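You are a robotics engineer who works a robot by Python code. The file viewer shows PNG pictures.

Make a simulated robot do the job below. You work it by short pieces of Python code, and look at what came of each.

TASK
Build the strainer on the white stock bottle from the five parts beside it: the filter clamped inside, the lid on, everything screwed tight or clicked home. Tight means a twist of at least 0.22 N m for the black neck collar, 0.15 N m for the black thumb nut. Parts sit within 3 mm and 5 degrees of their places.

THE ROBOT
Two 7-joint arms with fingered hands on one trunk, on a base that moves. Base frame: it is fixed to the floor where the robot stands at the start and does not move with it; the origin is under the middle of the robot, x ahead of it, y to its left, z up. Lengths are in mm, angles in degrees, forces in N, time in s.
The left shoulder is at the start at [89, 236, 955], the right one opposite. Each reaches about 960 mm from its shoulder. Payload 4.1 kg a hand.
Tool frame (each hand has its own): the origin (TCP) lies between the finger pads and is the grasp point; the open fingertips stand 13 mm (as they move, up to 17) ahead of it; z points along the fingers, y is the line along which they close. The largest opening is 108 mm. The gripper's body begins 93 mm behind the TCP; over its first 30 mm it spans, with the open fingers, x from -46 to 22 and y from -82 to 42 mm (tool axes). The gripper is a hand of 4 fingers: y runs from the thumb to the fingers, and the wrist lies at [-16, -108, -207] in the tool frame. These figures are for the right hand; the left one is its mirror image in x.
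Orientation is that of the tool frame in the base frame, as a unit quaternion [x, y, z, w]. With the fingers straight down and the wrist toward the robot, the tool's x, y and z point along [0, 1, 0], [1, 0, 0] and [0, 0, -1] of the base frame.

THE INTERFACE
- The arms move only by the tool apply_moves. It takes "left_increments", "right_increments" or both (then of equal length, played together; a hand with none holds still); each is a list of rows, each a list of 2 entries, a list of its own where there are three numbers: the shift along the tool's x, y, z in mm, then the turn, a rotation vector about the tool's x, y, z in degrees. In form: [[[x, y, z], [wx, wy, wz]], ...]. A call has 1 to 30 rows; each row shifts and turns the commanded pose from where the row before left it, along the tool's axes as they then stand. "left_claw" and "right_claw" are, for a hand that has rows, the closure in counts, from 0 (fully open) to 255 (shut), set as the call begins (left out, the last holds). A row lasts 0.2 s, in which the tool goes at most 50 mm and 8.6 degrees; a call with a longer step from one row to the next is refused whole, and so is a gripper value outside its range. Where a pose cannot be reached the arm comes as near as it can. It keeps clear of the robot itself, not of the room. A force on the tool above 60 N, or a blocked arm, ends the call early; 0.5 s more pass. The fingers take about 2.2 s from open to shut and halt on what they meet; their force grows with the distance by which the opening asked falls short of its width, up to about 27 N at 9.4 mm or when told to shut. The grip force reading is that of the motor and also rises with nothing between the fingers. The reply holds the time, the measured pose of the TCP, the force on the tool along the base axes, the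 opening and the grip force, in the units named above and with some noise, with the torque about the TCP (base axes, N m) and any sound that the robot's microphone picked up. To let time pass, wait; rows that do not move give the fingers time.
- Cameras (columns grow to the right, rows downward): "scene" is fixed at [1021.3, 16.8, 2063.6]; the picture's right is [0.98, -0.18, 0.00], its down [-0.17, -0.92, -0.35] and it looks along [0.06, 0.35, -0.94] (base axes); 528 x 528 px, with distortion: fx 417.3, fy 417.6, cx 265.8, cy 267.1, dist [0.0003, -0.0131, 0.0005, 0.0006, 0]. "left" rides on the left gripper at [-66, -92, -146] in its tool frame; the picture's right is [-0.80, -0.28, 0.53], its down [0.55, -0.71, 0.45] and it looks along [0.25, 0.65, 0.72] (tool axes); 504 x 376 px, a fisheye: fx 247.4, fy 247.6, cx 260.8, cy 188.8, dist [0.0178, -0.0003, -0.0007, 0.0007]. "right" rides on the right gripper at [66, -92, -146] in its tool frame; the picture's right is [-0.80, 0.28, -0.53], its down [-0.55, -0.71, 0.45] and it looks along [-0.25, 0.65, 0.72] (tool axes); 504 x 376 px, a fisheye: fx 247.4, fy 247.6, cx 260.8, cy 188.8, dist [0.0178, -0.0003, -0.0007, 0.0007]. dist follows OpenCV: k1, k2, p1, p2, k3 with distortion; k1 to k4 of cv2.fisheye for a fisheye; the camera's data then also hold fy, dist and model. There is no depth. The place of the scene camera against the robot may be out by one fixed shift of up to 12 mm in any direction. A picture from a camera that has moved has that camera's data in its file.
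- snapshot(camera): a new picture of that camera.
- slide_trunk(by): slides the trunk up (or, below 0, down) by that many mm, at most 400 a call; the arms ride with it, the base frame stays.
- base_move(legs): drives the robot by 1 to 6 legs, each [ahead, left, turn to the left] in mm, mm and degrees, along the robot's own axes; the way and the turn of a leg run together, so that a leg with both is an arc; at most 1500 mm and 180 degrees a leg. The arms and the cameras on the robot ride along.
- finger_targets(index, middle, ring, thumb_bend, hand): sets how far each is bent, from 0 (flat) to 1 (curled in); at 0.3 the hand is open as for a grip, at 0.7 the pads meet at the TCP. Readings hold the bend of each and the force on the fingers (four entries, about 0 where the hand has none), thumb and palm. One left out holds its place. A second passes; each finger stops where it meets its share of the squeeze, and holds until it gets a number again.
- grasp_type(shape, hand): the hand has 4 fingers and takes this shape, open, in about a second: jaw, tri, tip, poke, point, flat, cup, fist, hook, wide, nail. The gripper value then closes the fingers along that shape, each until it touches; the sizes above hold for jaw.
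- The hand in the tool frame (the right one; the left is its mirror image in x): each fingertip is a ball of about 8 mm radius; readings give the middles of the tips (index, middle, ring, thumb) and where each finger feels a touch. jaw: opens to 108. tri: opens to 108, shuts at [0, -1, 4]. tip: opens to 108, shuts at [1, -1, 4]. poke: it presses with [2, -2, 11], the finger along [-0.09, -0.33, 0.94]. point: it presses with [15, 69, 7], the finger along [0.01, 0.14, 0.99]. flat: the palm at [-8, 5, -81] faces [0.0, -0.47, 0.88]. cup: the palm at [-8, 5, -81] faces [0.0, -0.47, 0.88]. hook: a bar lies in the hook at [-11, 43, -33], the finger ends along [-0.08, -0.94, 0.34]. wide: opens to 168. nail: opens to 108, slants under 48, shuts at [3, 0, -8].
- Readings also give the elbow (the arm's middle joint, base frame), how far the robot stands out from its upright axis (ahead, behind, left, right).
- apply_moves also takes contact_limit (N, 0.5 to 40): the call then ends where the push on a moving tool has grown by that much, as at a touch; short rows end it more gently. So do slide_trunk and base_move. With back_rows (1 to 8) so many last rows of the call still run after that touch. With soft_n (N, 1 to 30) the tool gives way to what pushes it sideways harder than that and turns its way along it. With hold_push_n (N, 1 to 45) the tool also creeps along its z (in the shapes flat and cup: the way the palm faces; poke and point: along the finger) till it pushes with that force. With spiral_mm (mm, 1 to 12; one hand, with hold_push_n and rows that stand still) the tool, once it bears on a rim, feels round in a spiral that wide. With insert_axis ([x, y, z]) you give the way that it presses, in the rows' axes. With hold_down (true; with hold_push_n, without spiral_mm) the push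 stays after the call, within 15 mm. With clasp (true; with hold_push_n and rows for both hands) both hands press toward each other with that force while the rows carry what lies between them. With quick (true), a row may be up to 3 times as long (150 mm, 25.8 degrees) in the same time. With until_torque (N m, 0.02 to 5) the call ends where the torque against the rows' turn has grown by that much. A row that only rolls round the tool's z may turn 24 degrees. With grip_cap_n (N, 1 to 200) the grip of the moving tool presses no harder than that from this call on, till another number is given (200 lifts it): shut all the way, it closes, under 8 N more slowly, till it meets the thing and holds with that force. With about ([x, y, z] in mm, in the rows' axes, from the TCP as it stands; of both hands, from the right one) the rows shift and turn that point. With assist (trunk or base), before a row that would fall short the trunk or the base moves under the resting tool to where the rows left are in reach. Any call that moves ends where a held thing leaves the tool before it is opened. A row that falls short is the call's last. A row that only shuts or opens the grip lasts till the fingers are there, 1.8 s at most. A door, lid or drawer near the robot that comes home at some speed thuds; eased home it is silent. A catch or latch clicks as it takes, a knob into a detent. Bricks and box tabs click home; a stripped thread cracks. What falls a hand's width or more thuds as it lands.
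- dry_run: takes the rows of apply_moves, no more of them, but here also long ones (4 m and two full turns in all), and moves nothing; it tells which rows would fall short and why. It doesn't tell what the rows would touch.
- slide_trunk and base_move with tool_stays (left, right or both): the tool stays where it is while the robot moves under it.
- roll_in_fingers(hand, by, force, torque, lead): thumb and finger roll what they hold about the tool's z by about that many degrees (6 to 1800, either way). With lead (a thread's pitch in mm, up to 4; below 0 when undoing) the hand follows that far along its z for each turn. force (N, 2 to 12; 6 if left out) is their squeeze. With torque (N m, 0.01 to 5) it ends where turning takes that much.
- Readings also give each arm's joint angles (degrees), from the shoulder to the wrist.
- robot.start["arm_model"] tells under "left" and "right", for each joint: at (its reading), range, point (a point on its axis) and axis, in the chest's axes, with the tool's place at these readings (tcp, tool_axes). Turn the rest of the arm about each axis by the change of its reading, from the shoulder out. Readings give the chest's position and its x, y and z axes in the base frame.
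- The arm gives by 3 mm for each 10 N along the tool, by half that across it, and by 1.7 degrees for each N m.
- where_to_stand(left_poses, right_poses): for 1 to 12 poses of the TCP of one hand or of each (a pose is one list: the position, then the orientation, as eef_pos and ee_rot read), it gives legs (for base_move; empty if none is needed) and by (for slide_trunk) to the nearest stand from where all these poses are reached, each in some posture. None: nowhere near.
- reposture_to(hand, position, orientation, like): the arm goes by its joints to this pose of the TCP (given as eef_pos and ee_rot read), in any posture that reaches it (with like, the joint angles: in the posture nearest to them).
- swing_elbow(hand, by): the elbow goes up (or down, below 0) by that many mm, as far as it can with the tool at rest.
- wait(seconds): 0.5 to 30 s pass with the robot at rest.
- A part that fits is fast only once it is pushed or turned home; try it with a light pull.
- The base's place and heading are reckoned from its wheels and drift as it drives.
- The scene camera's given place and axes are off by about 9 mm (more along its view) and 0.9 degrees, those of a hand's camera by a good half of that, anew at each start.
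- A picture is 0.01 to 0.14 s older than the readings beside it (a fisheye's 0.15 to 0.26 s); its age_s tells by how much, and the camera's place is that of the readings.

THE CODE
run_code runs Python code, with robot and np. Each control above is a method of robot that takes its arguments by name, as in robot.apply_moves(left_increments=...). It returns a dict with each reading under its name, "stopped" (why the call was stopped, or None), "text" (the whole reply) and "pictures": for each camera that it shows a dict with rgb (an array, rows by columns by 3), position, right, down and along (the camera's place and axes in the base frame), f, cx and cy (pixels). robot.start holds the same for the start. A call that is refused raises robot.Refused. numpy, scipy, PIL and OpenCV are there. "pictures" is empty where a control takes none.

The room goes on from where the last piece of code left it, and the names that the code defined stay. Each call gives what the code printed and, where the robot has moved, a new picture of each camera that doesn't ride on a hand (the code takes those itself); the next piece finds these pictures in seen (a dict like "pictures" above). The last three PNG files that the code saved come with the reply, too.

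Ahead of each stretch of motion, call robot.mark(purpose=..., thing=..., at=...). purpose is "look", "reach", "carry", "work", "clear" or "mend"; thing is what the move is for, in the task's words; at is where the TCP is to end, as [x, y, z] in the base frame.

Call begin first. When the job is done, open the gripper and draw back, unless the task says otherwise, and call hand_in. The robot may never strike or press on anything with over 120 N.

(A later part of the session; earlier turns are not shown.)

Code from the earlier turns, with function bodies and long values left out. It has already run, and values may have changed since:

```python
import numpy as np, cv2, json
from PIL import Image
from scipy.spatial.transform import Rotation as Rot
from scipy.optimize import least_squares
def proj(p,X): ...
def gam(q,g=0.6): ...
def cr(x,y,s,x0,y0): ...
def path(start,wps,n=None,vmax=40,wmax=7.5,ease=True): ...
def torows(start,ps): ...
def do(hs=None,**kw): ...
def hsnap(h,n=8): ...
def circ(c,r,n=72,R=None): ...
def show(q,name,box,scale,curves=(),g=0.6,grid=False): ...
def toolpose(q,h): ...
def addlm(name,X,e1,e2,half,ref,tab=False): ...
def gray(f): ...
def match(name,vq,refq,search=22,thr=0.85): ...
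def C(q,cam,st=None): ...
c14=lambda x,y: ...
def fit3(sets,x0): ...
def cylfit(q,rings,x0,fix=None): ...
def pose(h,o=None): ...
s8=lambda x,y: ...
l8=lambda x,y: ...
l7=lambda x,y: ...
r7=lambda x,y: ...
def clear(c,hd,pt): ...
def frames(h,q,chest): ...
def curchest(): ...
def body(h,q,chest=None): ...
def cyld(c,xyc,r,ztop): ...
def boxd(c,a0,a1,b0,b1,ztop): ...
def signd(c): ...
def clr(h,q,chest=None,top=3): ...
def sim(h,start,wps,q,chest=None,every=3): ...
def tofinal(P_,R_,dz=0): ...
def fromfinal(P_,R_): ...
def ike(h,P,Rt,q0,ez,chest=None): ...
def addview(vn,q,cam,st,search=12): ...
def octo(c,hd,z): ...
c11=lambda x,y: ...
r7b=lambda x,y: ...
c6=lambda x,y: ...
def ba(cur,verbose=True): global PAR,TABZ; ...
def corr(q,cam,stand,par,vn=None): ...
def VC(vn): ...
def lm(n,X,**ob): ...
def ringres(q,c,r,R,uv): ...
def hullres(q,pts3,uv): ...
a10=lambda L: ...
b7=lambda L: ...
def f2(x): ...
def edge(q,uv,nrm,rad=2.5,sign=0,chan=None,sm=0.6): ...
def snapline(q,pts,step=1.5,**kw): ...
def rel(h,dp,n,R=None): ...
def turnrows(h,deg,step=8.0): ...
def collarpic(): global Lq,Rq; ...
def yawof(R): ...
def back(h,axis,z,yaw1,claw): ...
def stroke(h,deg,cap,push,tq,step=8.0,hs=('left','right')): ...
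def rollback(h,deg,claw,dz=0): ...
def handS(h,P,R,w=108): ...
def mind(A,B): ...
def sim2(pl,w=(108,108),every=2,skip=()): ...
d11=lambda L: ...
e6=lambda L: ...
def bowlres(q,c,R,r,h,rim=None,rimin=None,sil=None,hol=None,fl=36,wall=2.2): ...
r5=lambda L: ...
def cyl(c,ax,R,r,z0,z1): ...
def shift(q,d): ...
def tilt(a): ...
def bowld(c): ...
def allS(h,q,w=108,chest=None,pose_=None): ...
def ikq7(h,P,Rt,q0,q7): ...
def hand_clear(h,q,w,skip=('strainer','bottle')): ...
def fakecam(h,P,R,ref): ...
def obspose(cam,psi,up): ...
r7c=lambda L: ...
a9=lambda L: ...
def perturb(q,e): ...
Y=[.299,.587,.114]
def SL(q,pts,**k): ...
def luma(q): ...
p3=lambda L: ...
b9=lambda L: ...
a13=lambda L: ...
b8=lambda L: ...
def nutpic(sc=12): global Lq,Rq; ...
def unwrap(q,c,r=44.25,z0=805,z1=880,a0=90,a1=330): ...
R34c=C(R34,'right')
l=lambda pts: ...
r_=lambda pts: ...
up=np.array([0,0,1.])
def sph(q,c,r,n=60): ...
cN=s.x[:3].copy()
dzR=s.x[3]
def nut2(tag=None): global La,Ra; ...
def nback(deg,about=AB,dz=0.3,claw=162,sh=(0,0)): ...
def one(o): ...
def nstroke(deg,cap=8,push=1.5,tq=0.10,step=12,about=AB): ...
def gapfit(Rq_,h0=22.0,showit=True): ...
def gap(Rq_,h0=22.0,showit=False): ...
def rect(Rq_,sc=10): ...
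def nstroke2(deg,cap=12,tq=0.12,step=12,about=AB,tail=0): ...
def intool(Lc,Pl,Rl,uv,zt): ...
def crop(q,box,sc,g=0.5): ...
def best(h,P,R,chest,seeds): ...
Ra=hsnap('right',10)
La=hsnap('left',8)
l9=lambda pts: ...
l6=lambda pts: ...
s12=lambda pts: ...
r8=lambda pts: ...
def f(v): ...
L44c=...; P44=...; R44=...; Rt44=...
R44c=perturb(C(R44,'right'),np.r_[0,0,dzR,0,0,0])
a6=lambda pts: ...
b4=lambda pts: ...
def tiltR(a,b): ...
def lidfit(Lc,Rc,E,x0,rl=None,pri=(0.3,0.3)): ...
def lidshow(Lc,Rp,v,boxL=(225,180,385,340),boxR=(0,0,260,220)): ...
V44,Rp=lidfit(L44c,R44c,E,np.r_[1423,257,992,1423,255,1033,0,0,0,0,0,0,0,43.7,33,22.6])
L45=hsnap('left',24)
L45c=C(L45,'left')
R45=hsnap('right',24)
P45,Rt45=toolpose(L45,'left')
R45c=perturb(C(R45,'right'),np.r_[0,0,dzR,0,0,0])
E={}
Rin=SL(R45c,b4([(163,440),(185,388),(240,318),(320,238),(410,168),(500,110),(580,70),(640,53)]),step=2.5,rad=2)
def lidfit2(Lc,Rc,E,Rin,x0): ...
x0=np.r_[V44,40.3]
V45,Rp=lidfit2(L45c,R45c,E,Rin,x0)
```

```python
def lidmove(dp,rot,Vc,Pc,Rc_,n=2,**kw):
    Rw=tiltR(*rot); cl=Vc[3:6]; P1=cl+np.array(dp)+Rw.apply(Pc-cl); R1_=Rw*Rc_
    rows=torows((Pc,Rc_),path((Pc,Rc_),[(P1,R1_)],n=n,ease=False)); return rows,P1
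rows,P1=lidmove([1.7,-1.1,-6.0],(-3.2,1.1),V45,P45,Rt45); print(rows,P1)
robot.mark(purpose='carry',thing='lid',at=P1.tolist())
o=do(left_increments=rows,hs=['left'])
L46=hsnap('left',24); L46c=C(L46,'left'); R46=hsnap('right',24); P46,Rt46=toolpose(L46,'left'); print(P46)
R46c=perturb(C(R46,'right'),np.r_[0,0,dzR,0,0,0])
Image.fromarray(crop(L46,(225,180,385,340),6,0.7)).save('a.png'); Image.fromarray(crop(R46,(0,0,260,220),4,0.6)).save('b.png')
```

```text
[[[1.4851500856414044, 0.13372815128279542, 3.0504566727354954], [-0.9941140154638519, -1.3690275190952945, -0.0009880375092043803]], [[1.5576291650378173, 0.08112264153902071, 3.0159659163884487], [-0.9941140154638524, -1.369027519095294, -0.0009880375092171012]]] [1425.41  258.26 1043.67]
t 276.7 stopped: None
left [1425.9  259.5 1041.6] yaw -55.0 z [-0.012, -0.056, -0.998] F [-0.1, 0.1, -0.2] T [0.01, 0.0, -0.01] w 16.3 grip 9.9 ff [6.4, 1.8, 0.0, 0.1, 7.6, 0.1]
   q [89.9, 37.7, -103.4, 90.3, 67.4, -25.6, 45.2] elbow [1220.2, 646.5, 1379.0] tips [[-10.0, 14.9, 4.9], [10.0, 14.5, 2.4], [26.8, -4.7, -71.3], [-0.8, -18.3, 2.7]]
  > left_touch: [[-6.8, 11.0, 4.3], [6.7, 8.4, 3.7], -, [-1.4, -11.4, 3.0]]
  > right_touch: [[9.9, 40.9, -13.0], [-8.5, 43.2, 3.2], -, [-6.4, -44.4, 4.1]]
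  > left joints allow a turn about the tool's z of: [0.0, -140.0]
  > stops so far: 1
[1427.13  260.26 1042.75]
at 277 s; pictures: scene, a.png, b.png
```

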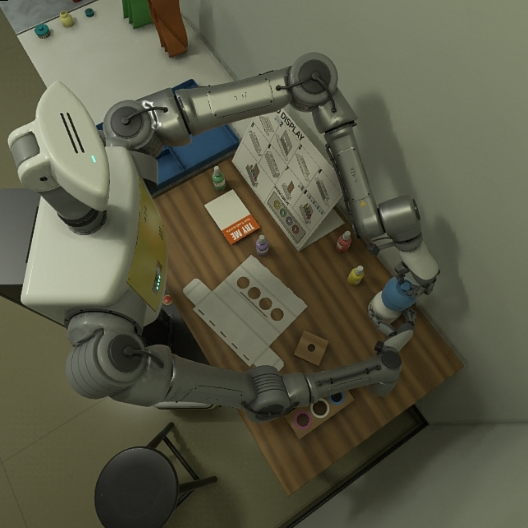

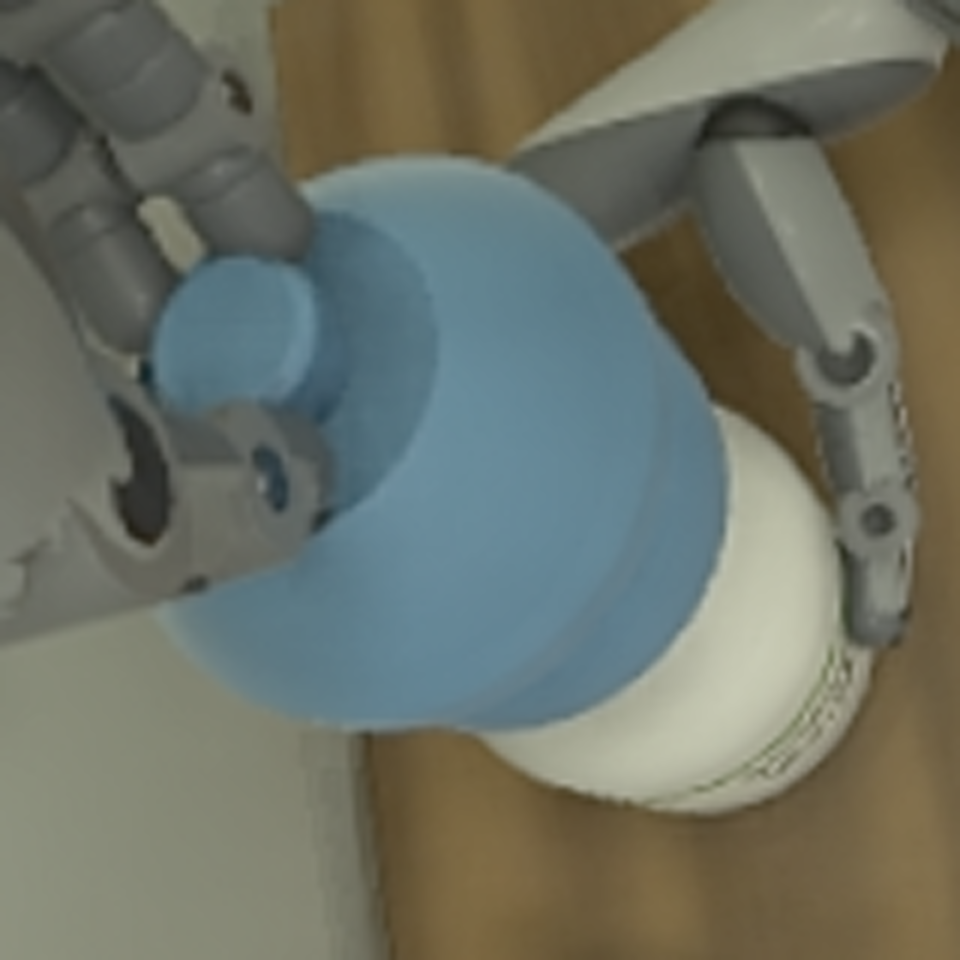

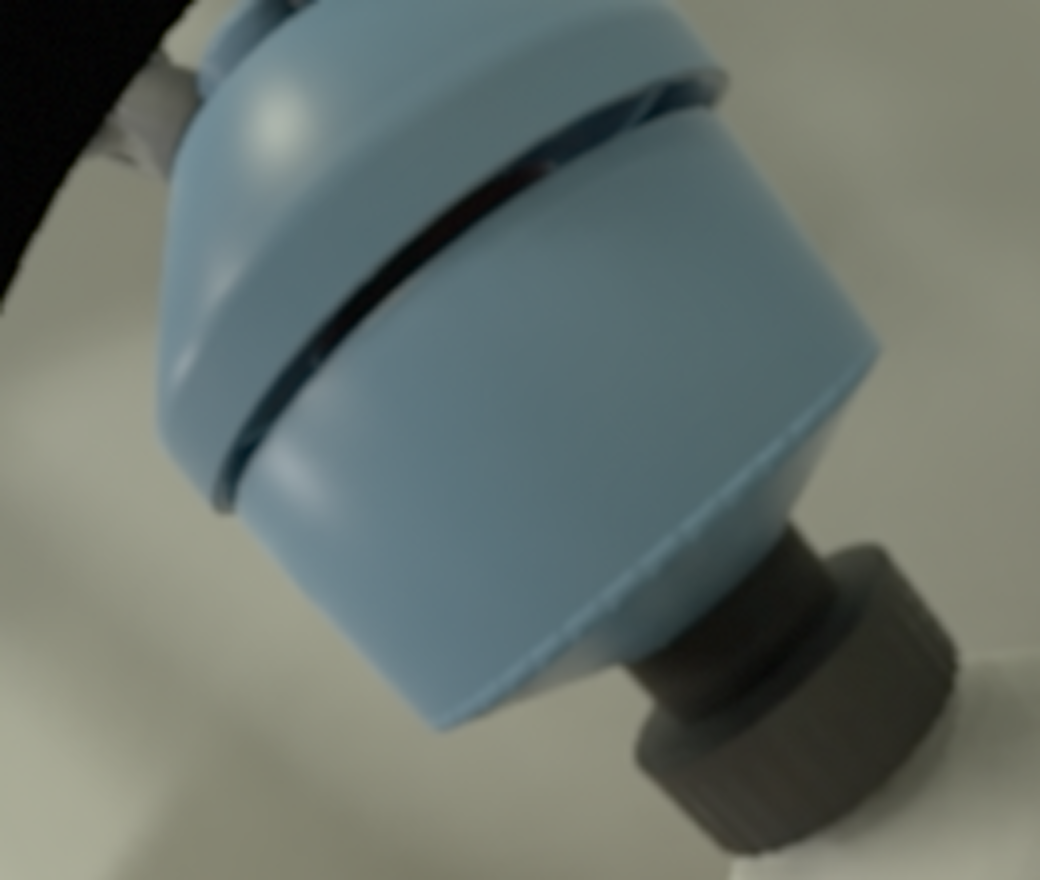

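```python
E={}
E['Llid']=np.vstack([SL(L46c,a6([(565,200),(603,236)]),step=2,rad=1.5),SL(L46c,a6([(622,260),(658,325)]),step=2,rad=1.5),SL(L46c,a6([(435,726),(380,732)]),step=2,rad=1.5)])
E['Lpl']=SL(L46c,a6([(320,208),(375,228),(420,280),(438,345),(425,420),(385,480),(345,510)]),step=2,rad=1.5)
E['Lout']=SL(L46c,a6([(670,345),(708,398),(728,470),(722,545),(690,620),(635,682),(565,722),(500,732)]),step=2.5,rad=1.5)
E['Rlid']=np.vstack([SL(R46c,b4([(168,452),(205,500)]),step=1.5,rad=2),SL(R46c,b4([(680,15),(718,62)]),step=1.5,rad=2)])
E['Rbowl']=np.vstack([SL(R46c,b4([(728,138),(868,330)]),step=3,rad=2),SL(R46c,b4([(250,525),(425,717)]),step=3,rad=2),SL(R46c,b4([(243,472),(270,428),(310,378),(345,338),(400,283),(470,225),(535,180),(600,143),(650,120),(690,108)]),step=2.5,rad=1.5)])
Rin=SL(R46c,b4([(225,478),(245,430),(300,355),(370,282),(450,212),(530,153),(600,108),(660,84)]),step=2.5,rad=1.5)
x0=V45.copy(); x0[3:6]=V45[:3]+[0,0,4]; x0[8:10]=0
V46,Rp=lidfit2(L46c,R46c,E,Rin,x0); lidshow(L46c,Rp,V46); print('lid in tool',Rt46.inv().apply(V46[3:6]-P46))
def rect2(Rq_,sc=9,z1=36,z0=-14):
    q=dict(perturb(R34c,np.r_[0,0,dzR,0,0,0])); q['f32']=Rq_['f32']; q['rgb']=Rq_['rgb']
    d=q['position']-cN; a0=np.arctan2(d[1],d[0]); lt=np.array([-np.sin(a0),np.cos(a0),0])
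    u,z=np.meshgrid(np.arange(-56,54,1/sc),np.arange(z1,z0,-1/sc)); X=cN+u[...,None]*lt+z[...,None]*up
    uv=proj(q,X.reshape(-1,3)).reshape(u.shape+(2,)).astype(np.float32); im=cv2.remap(gam(q,0.6),uv[...,0],uv[...,1],cv2.INTER_CUBIC).copy()
    for zz in range(-10,z1,5): y=int((z1-zz)*sc); cv2.line(im,(0,y),(25,y),(255,255,0),1); cv2.line(im,(im.shape[1]-25,y),(im.shape[1],y),(255,255,0),1); cv2.line(im,(480,y),(490,y),(0,255,0),1); cv2.putText(im,str(zz),(28,y+4),0,0.45,(255,255,0),1)
    return im
Image.fromarray(rect2(R46)).save('c.png')
```

```text
bowl [1421.9  257.   994. ] tilt [-0.3  0.1] | lid-bowl [2.22 1.14 2.26] +- [0.13 0.17 0.34] lid tilt [-1.2 -0.2] +- [0.2 0.2] | camR [-0.3 -0.2  1.4] r,hp,rp,ri [42.6 35.9 22.5 43.4] {'Llid': 0.15, 'Lpl': 0.13, 'Lout': 0.19, 'Rlid': 0.18, 'Rbowl': 0.24, 'Rin': 0.23}
lid in tool [-1.92 -1.82 46.61]
at 277 s; pictures: a.png, b.png, c.png
```

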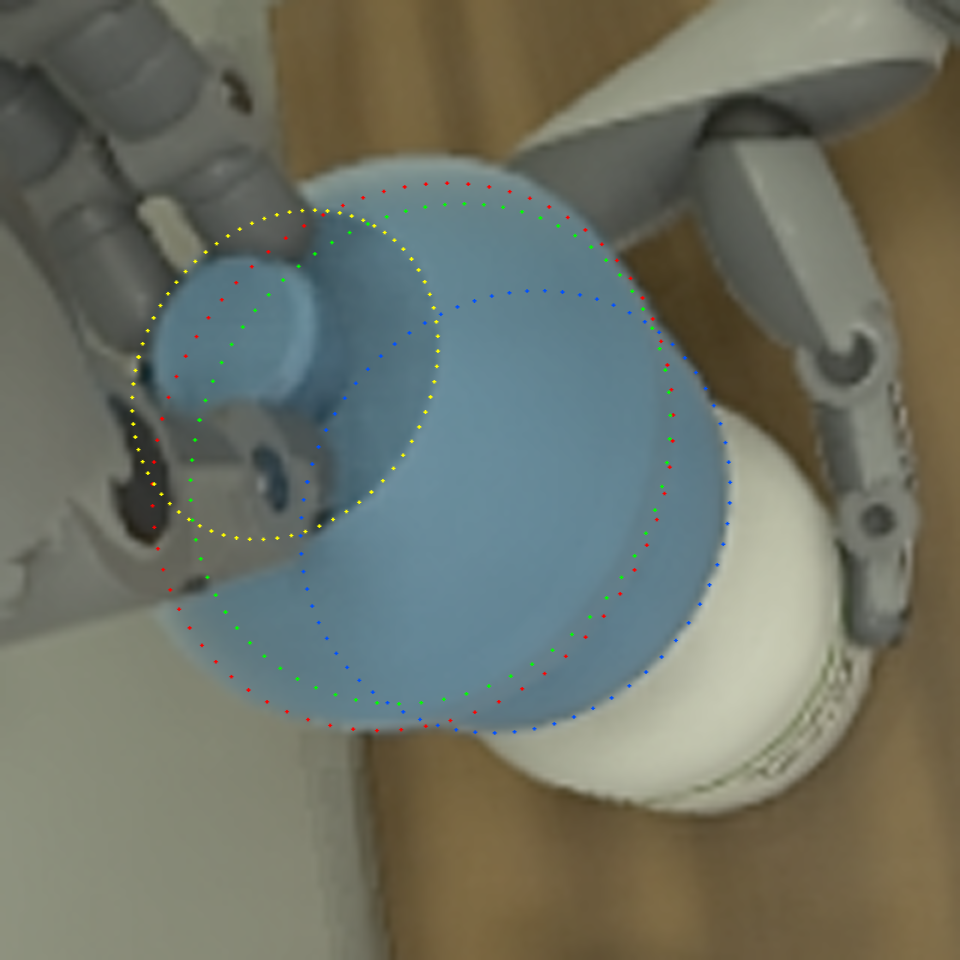

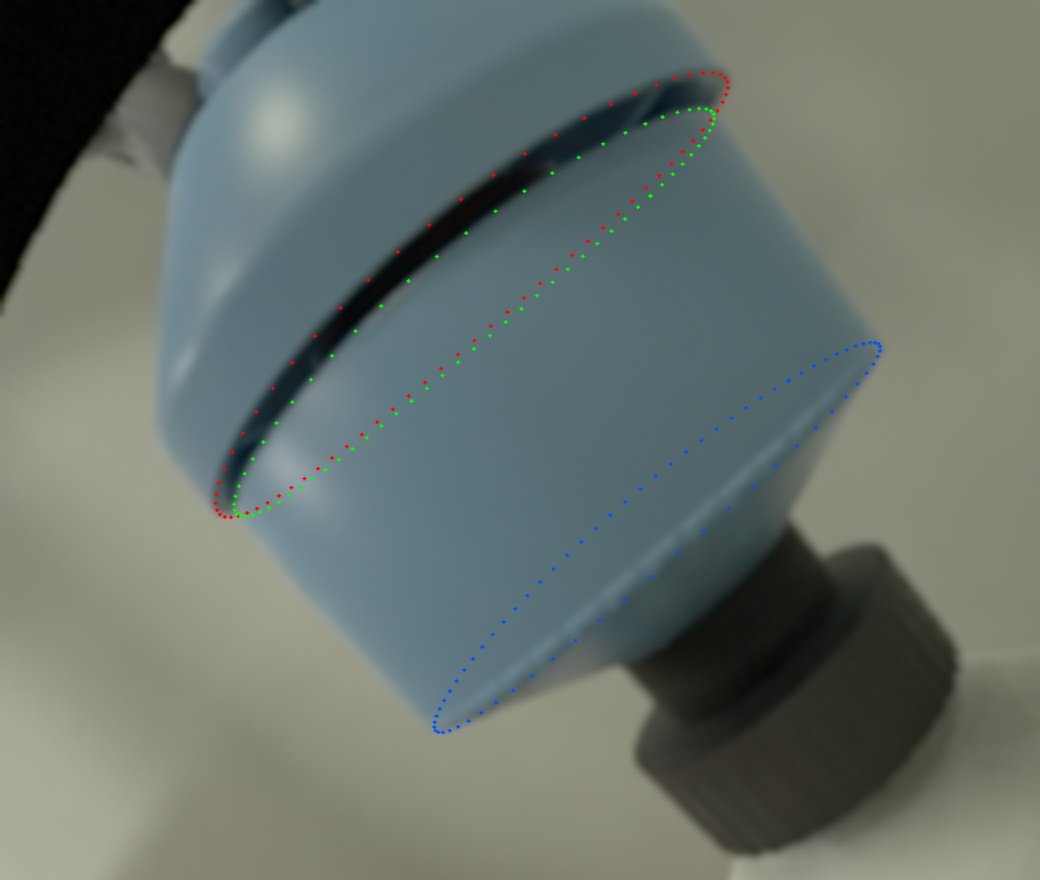

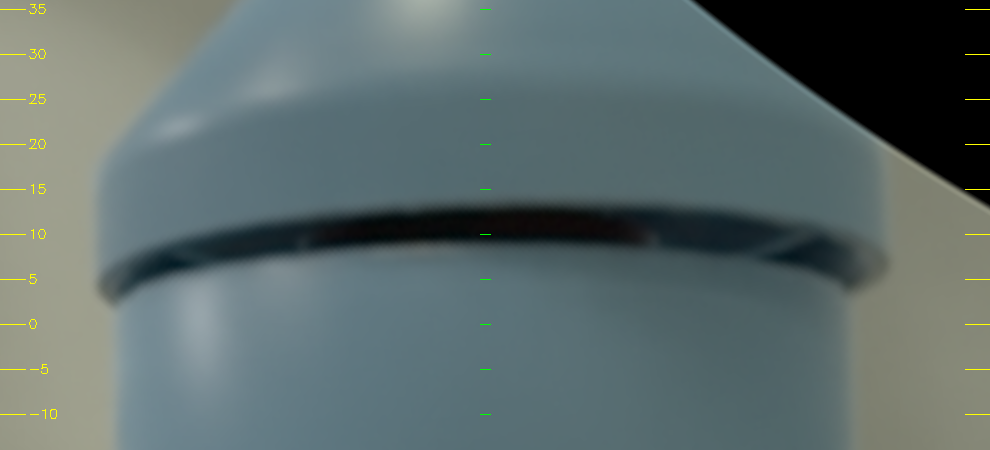

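```python
robot.mark(purpose='carry',thing='lid',at=(P46+[-2.3,-1.3,0]).tolist())
o=do(left_increments=rel('left',[-2.3,-1.4,0.0],1),hs=['left'])
L47=hsnap('left',24); L47c=C(L47,'left'); R47=hsnap('right',24); P47,Rt47=toolpose(L47,'left'); print(P47)
R47c=perturb(C(R47,'right'),np.r_[0,0,dzR,0,0,0])
def autoE(Lc,Rc,v,Eold,RinOld):
    # re-snap the old edge points along the model's normals
    def re(q,pts,rad):
        out=[]
        for i,p_ in enumerate(pts):
            j=[k for k in (i-1,i+1) if 0<=k<len(pts) and np.linalg.norm(pts[k]-p_)<5]
            if not j: continue
            d=pts[j[-1]]-(pts[j[0]] if len(j)>1 else p_); d/=np.linalg.norm(d); out.append(edge(q,p_,np.array([d[1],-d[0]]),rad=rad,chan=Y)[0])
        return np.array(out)
    return {k:re(Lc if k[0]=='L' else Rc,p_,{'Lout':3,'Rlid':4}.get(k,1.5)) for k,p_ in Eold.items()},re(Rc,RinOld,2.2)
E46,Rin46=E,Rin
E,Rin=autoE(L47c,R47c,V46,E46,Rin46)
x0=V46.copy(); x0[3:5]=V46[:2]
V47,Rp=lidfit2(L47c,R47c,E,Rin,x0); lidshow(L47c,Rp,V47); Image.fromarray(np.vstack([rect2(R46),rect2(R47)])).save('c.png')
```

```text
t 277.4 stopped: None
left [1422.6  257.6 1042.8] yaw -55.0 z [-0.012, -0.056, -0.998] F [0.5, 0.9, 0.1] T [-0.02, 0.06, 0.0] w 17.3 grip 10.1 ff [7.2, 1.8, 0.0, 0.0, 8.2, 0.0]
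   q [89.8, 37.7, -103.2, 90.6, 66.6, -25.9, 45.9] elbow [1217.5, 646.1, 1381.2] tips [[-10.8, 15.5, 4.1], [10.0, 14.5, 2.4], [26.8, -4.7, -71.3], [-0.8, -18.3, 2.7]]
  > left_touch: [[-6.5, 10.7, 4.2], [6.4, 9.2, 1.4], -, [-0.9, -12.4, 2.3]]
  > right_touch: [[10.1, 40.7, -13.3], [-9.7, 42.4, 3.9], -, [-5.4, -45.6, 4.2]]
  > left joints allow a turn about the tool's z of: [0.0, -140.0]
  > stops so far: 1
[1424.67  258.73 1043.69]
bowl [1420.7  257.5  996.3] tilt [-0.6 -0. ] | lid-bowl [-0.1  -1.57 -0.08] +- [0.15 0.2  0.35] lid tilt [-2.3  0.7] +- [0.2 0.2] | camR [-1.3  0.2  3.9] r,hp,rp,ri [42.8 37.4 22.6 44. ] {'Llid': 0.53, 'Lpl': 0.15, 'Lout': 0.99, 'Rlid': 0.49, 'Rbowl': 0.16, 'Rin': 1.36}
at 277 s; pictures: scene, a.png, b.png, c.png
```

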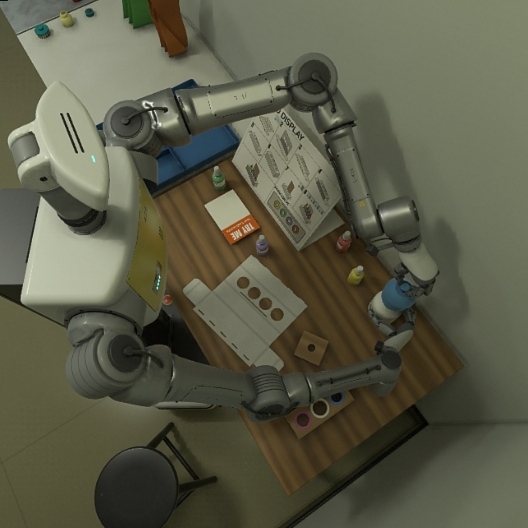

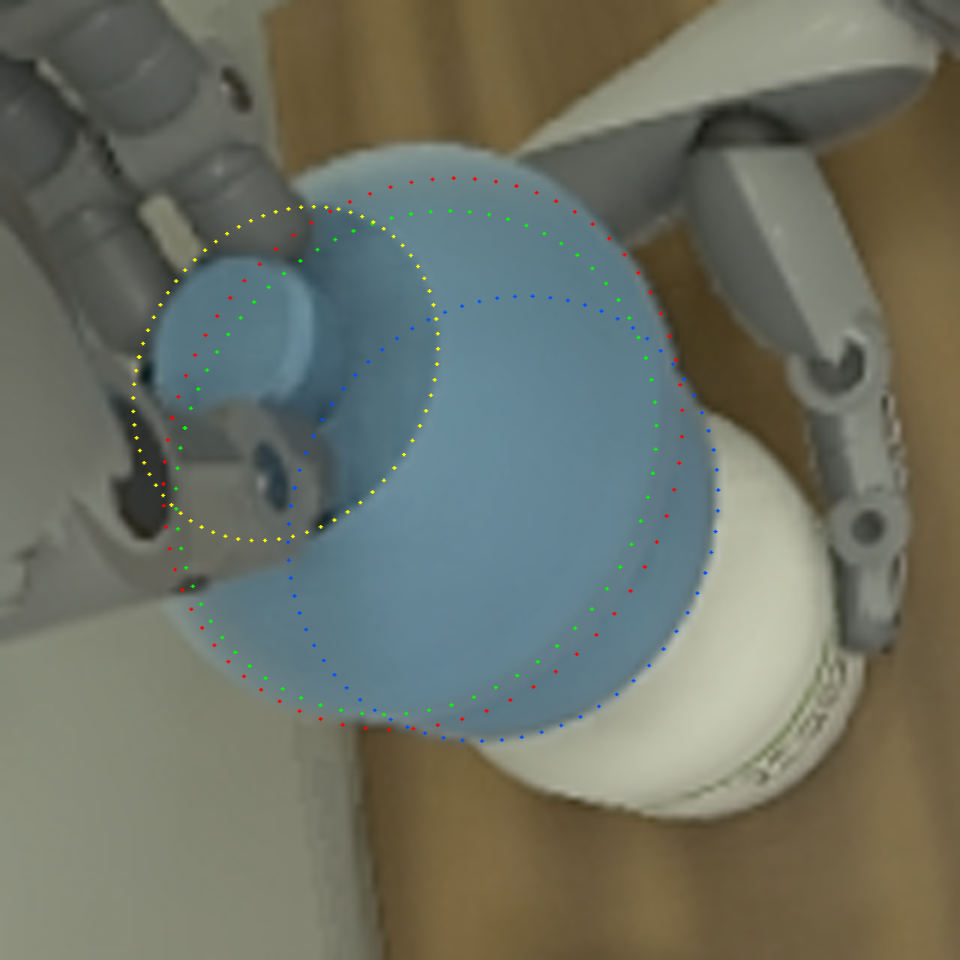

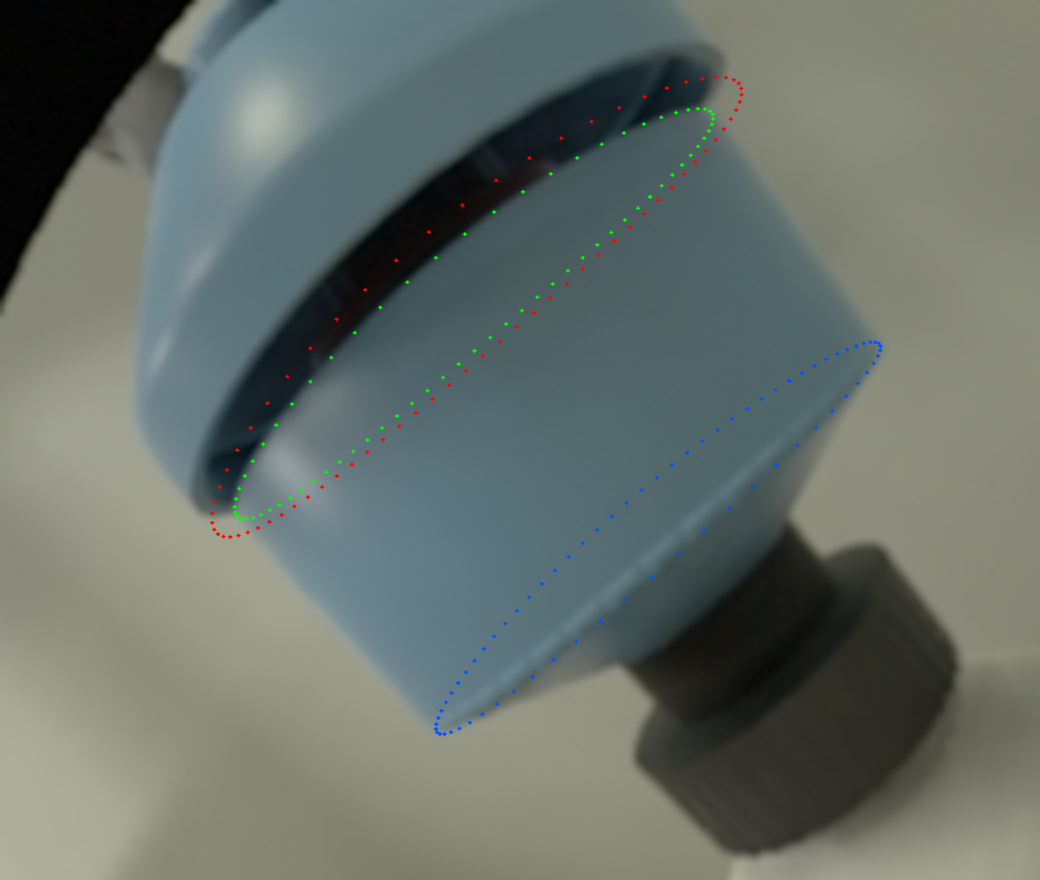

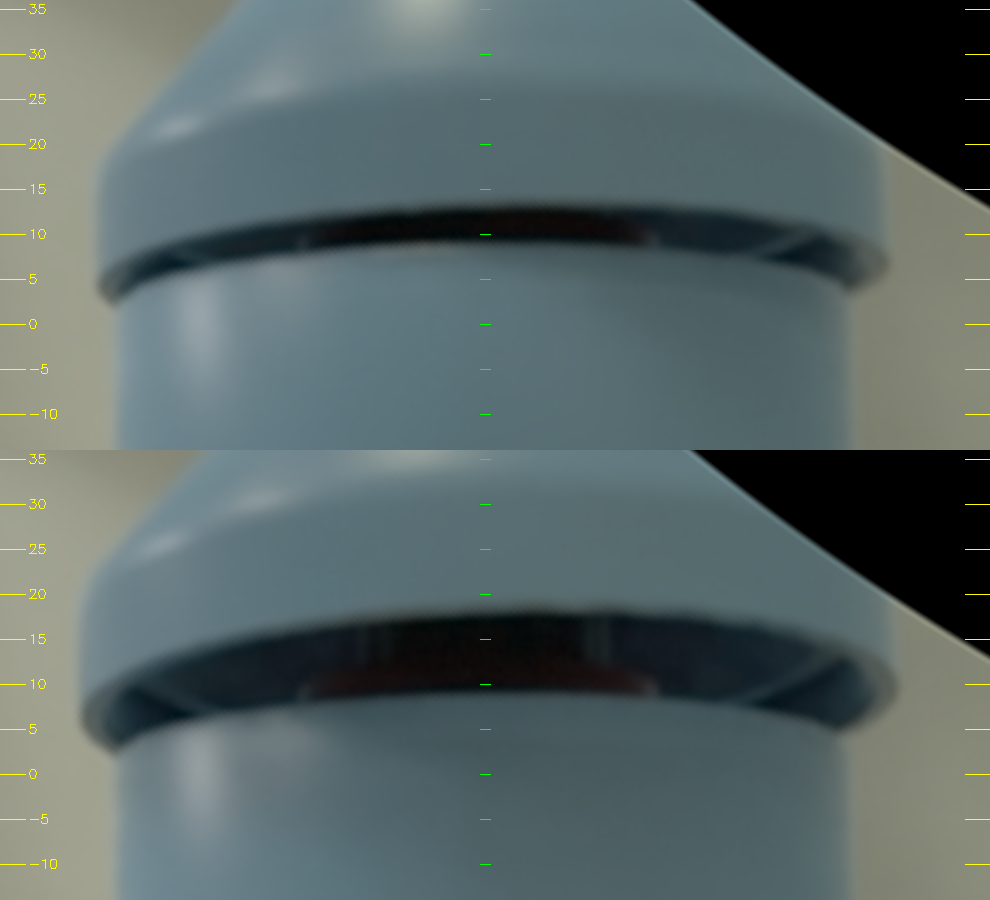

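```python
E={}
E['Llid']=np.vstack([SL(L47c,a6([(575,192),(618,236)]),step=2,rad=1.5),SL(L47c,a6([(637,262),(668,330)]),step=2,rad=1.5),SL(L47c,a6([(350,721),(320,717)]),step=2,rad=1.2)])
E['Lpl']=SL(L47c,a6([(320,205),(375,225),(420,277),(438,343),(425,420),(385,480),(345,510)]),step=2,rad=1.5)
E['Lout']=SL(L47c,a6([(688,385),(703,420),(717,480),(708,555),(675,630),(620,690),(550,730),(490,741),(420,733)]),step=2.5,rad=1.5)
E['Rlid']=np.vstack([SL(R47c,b4([(148,445),(188,497)]),step=1.5,rad=2),SL(R47c,b4([(685,8),(714,42)]),step=1.5,rad=2)])
E['Rbowl']=np.vstack([SL(R47c,b4([(728,138),(868,330)]),step=3,rad=2),SL(R47c,b4([(250,525),(425,717)]),step=3,rad=2),SL(R47c,b4([(243,472),(270,428),(310,378),(345,338),(400,283),(470,225),(535,180),(600,143),(650,120),(690,108)]),step=2.5,rad=1.5)])
Rin=SL(R47c,b4([(203,462),(222,410),(275,330),(345,255),(425,186),(510,125),(585,82),(655,54)]),step=2.5,rad=2)
x0=V46.copy(); x0[3:6]=V46[:3]+[-1,-1,4]
V47,Rp=lidfit2(L47c,R47c,E,Rin,x0); lidshow(L47c,Rp,V47); print('lid in tool',Rt47.inv().apply(V47[3:6]-P47))
for V in (V45,V46,V47): print('knob grip point - bowl axis',np.round(V[3:6]+tiltR(*V[8:10]).apply([0,0,44])-V[:3]-tiltR(*V[6:8]).apply([0,0,36]),1))
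```

```text
bowl [1420.7  257.5  996.3] tilt [-0.5 -0.1] | lid-bowl [-0.3  -1.78  2.95] +- [0.14 0.19 0.32] lid tilt [-3.   0.6] +- [0.2 0.2] | camR [-1.3  0.2  3.9] r,hp,rp,ri [42.7 35.1 22.5 44.4] {'Llid': 0.31, 'Lpl': 0.13, 'Lout': 0.32, 'Rlid': 0.78, 'Rbowl': 0.17, 'Rin': 0.23}
lid in tool [-3.5  -1.71 44.57]
knob grip point - bowl axis [-2.7 -1.6 19.5]
knob grip point - bowl axis [ 2.   1.9 10.3]
knob grip point - bowl axis [ 0.2  0.2 10.9]
at 277 s; pictures: a.png, b.png
```

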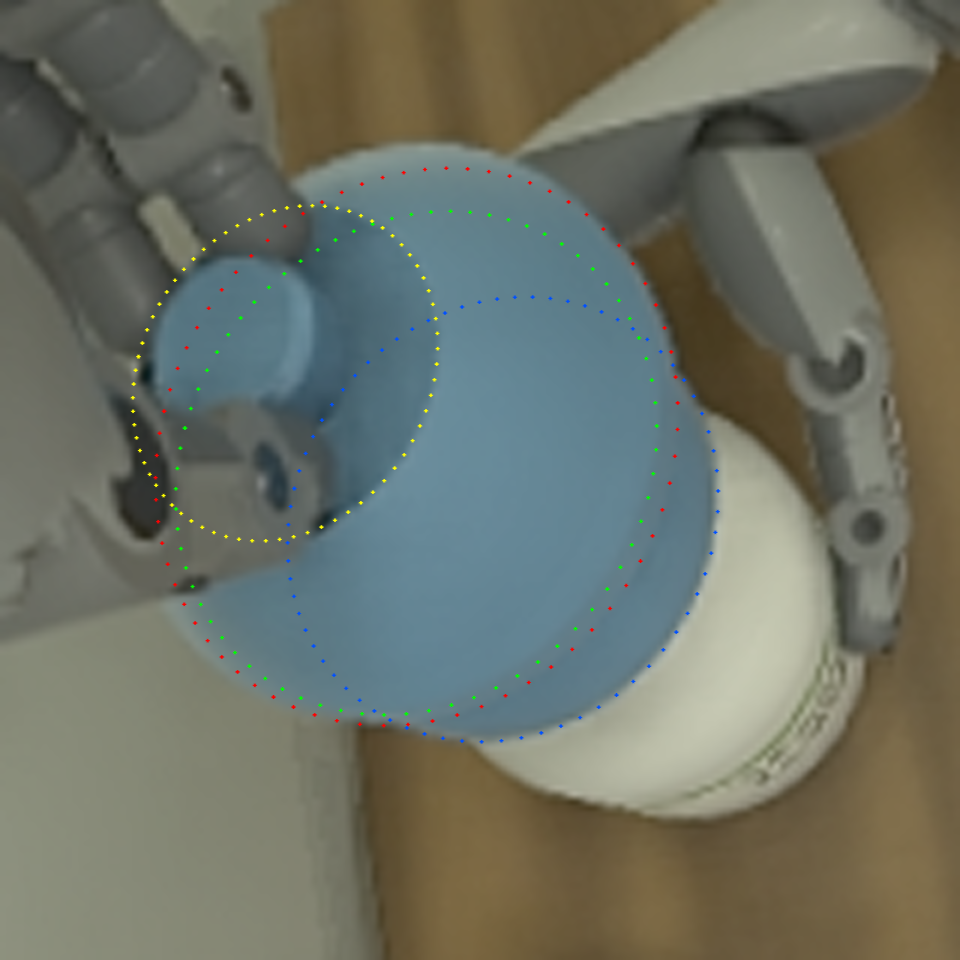

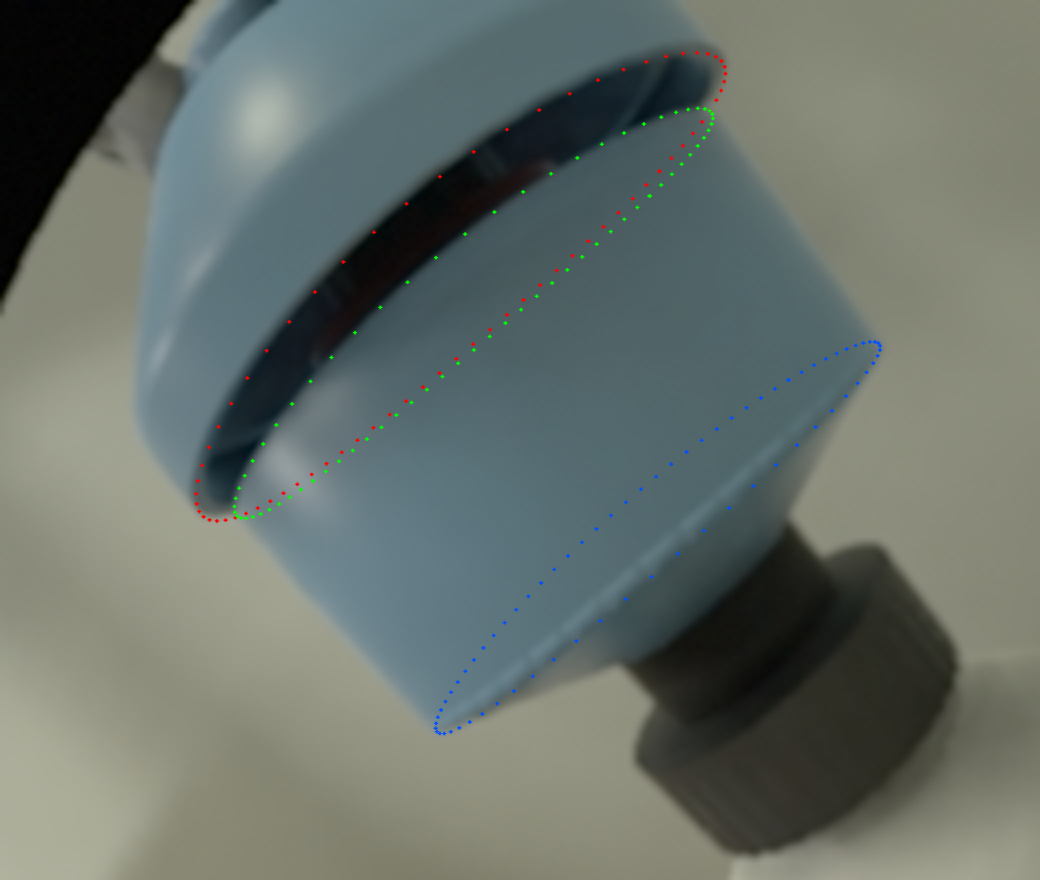

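```python
Rw=tiltR(2.3,-0.7); rows=torows((P47,Rt47),[(P47+[0,0,-0.5],Rw*Rt47)])
o=do(left_increments=rows,hs=['left'])
L48=hsnap('left',24); L48c=C(L48,'left'); R48=hsnap('right',24); P48,Rt48=toolpose(L48,'left'); print(P48)
R48c=perturb(C(R48,'right'),np.r_[0,0,dzR,0,0,0])
Image.fromarray(crop(L48,(225,180,385,340),6,0.7)).save('a.png'); Image.fromarray(crop(R48,(0,0,260,220),4,0.6)).save('b.png'); Image.fromarray(np.vstack([rect2(R47),rect2(R48)])).save('c.png')
```

```text
t 278.1 stopped: None
left [1423.7  259.3 1041.9] yaw -55.1 z [-0.005, -0.01, -1.0] F [0.4, -0.5, -0.2] T [0.01, -0.02, 0.01] w 16.9 grip 9.9 ff [6.8, 1.7, 0.0, 0.1, 7.6, 0.1]
   q [91.0, 36.6, -104.1, 90.2, 68.0, -27.9, 45.0] elbow [1218.5, 638.3, 1386.4] tips [[-10.8, 15.5, 4.1], [10.0, 14.5, 2.4], [26.8, -4.7, -71.3], [1.0, -17.9, 3.4]]
  > left_touch: [[-6.5, 10.7, 3.5], [5.8, 8.6, 2.2], -, [-0.9, -12.0, 2.7]]
  > right_touch: [[10.3, 40.8, -13.3], [-9.9, 43.5, 4.2], -, [-5.8, -44.3, 4.2]]
  > left joints allow a turn about the tool's z of: [0.0, -140.0]
  > stops so far: 1
[1424.63  258.97 1042.48]
at 278 s; pictures: scene, a.png, b.png, c.png
```

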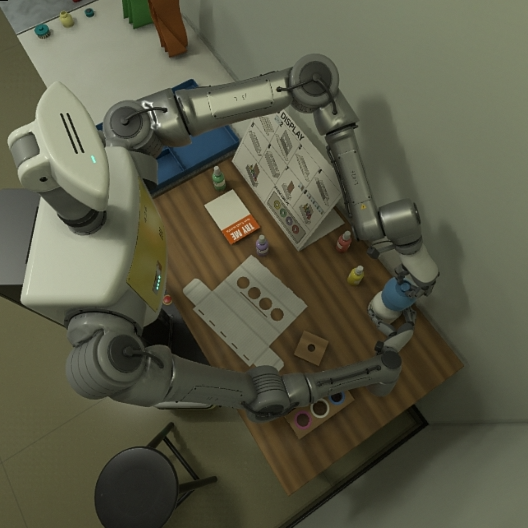

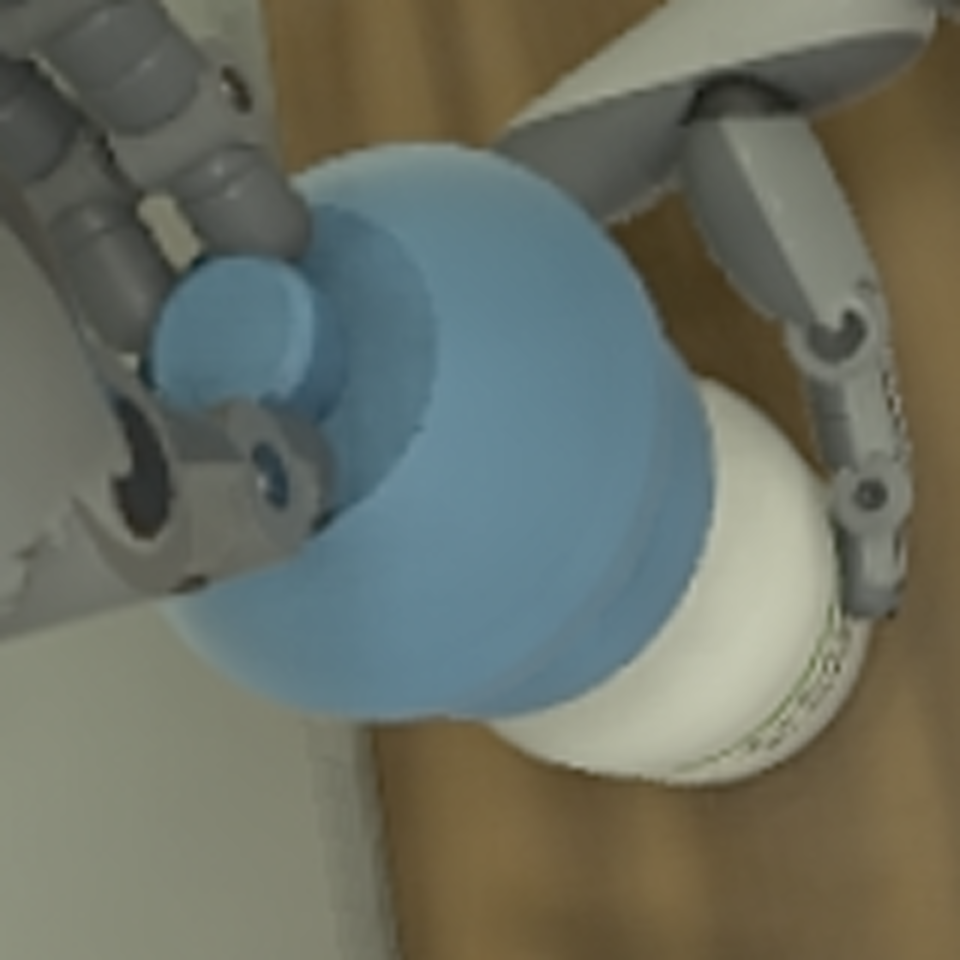

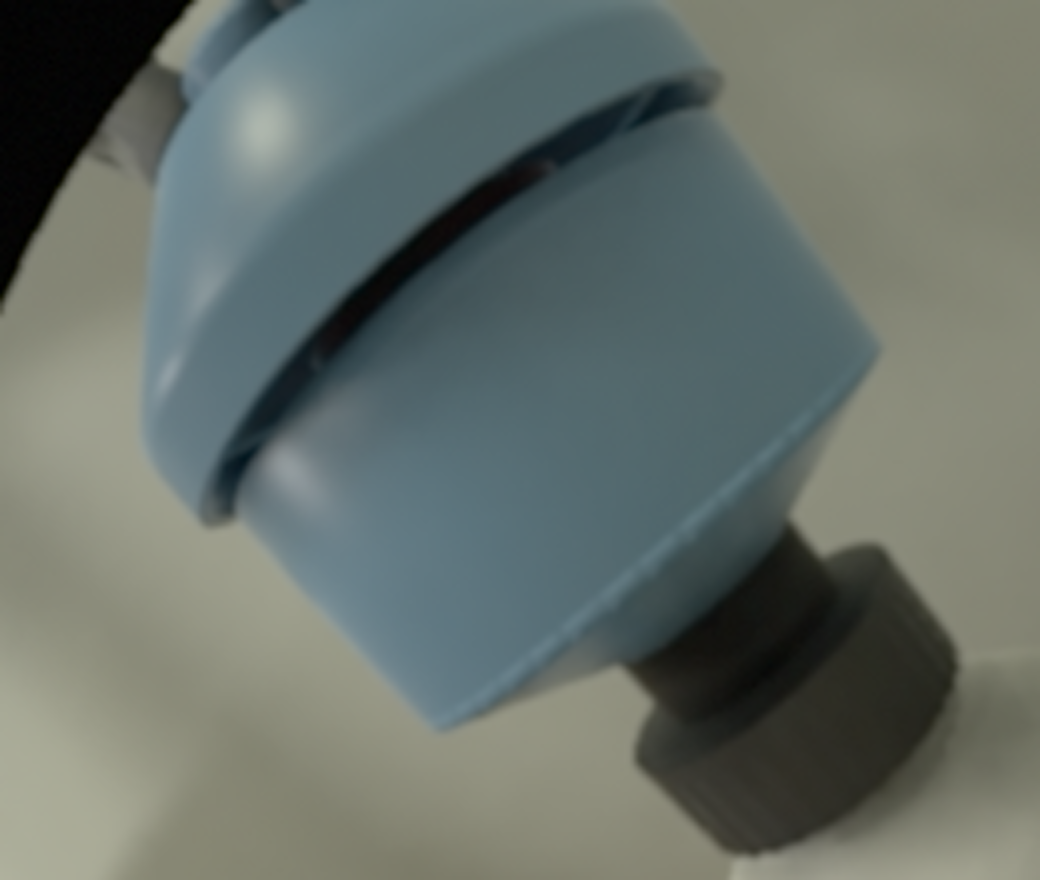

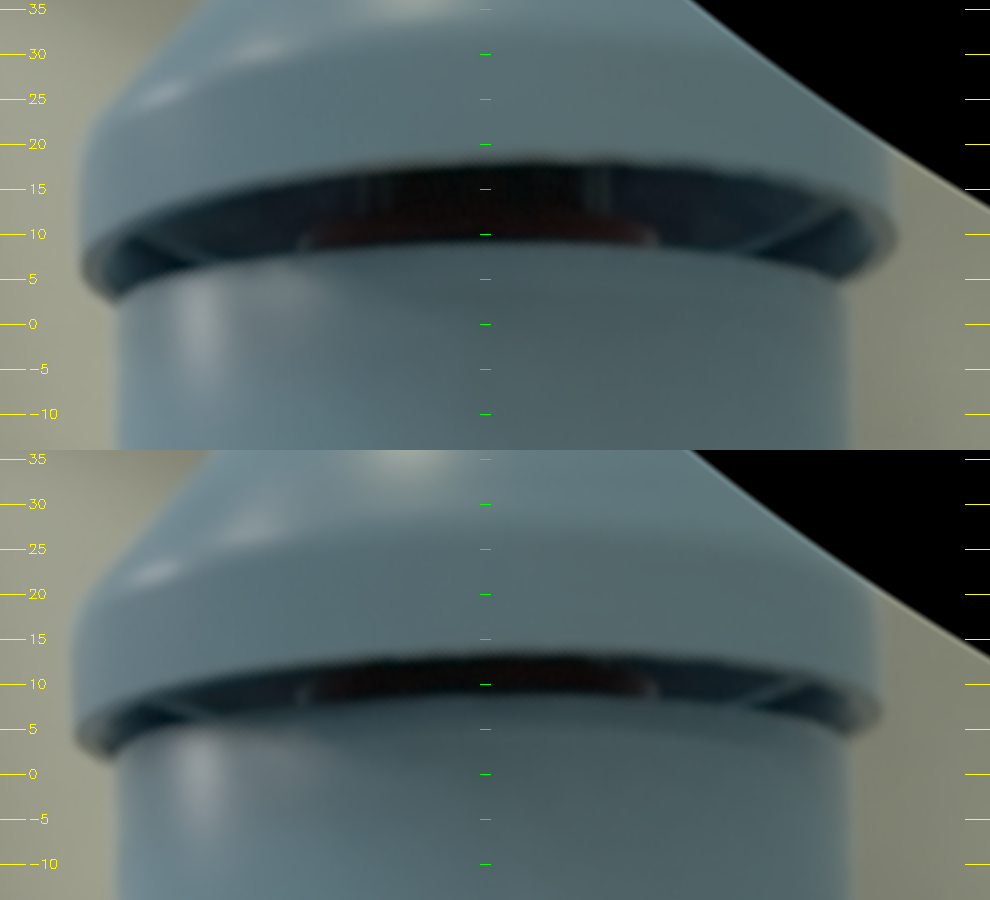

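```python
robot.mark(purpose='carry',thing='lid',at=[1425,258.6,1032])
rows=rel('left',[0.5,-0.35,-2],1)+rel('left',[0,0,-12],6)
o=do(left_increments=rows,contact_limit=3,hs=['left','right'])
def lidpic():
    global La,Ra
    La=hsnap('left',12); Ra=hsnap('right',12); print(toolpose(La,'left')[0])
    Image.fromarray(crop(La,(225,180,385,340),6,0.7)).save('a.png'); Image.fromarray(rect2(Ra,z1=30,z0=-20)).save('c.png')
lidpic()
```

```text
t 280.1 stopped: stopped in row 7 (left hand): the force on the tool changed by as much as was asked; the commanded pose now lies on the row's line, as far along as the tool got
left [1423.4  259.  1033.1] yaw -55.1 z [-0.005, -0.01, -1.0] F [0.7, -0.5, -0.5] T [-0.03, 0.01, -0.03] w 17.2 grip 11.9 ff [7.6, 2.2, 0.0, 0.0, 9.4, 0.1]
   q [90.3, 36.0, -104.6, 89.5, 66.7, -27.3, 45.9] elbow [1220.0, 638.1, 1379.0] tips [[-10.1, 14.2, 4.5], [9.9, 12.5, 2.8], [26.8, -4.7, -71.3], [-0.2, -18.3, 2.7]]
right [1423.1  255.   853.4] yaw 3.5 z [-0.059, 0.909, -0.413] F [-0.6, 1.0, 0.9] T [-0.03, 0.07, 0.0] w 92.6 grip 14.4 ff [6.1, 5.9, 0.1, 0.0, 12.1, 0.1]
   q [40.1, 11.7, -16.7, 46.0, 94.8, -49.0, -9.3] elbow [1009.6, 64.6, 1068.0] tips [[8.9, 54.8, 6.2], [-9.1, 49.2, 5.0], [-27.4, 47.9, 0.3], [-6.4, -51.0, 2.8]]
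  > left_touch: [[-6.8, 9.7, 4.7], [5.8, 7.9, 2.2], -, [-0.8, -11.3, 1.7]]
  > right_touch: [[10.5, 41.6, -13.2], [-9.0, 43.0, 3.6], -, [-6.4, -45.0, 3.9]]
  > left joints allow a turn about the tool's z of: [0.0, -130.0]
  > stops so far: 1
  > stopped in row 7 (left hand): the force on the tool changed by as much as was asked; the commanded pose now lies on the row's line, as far along as the tool got
[1423.14  256.71 1032.54]
at 280 s; pictures: scene, a.png, c.png
```

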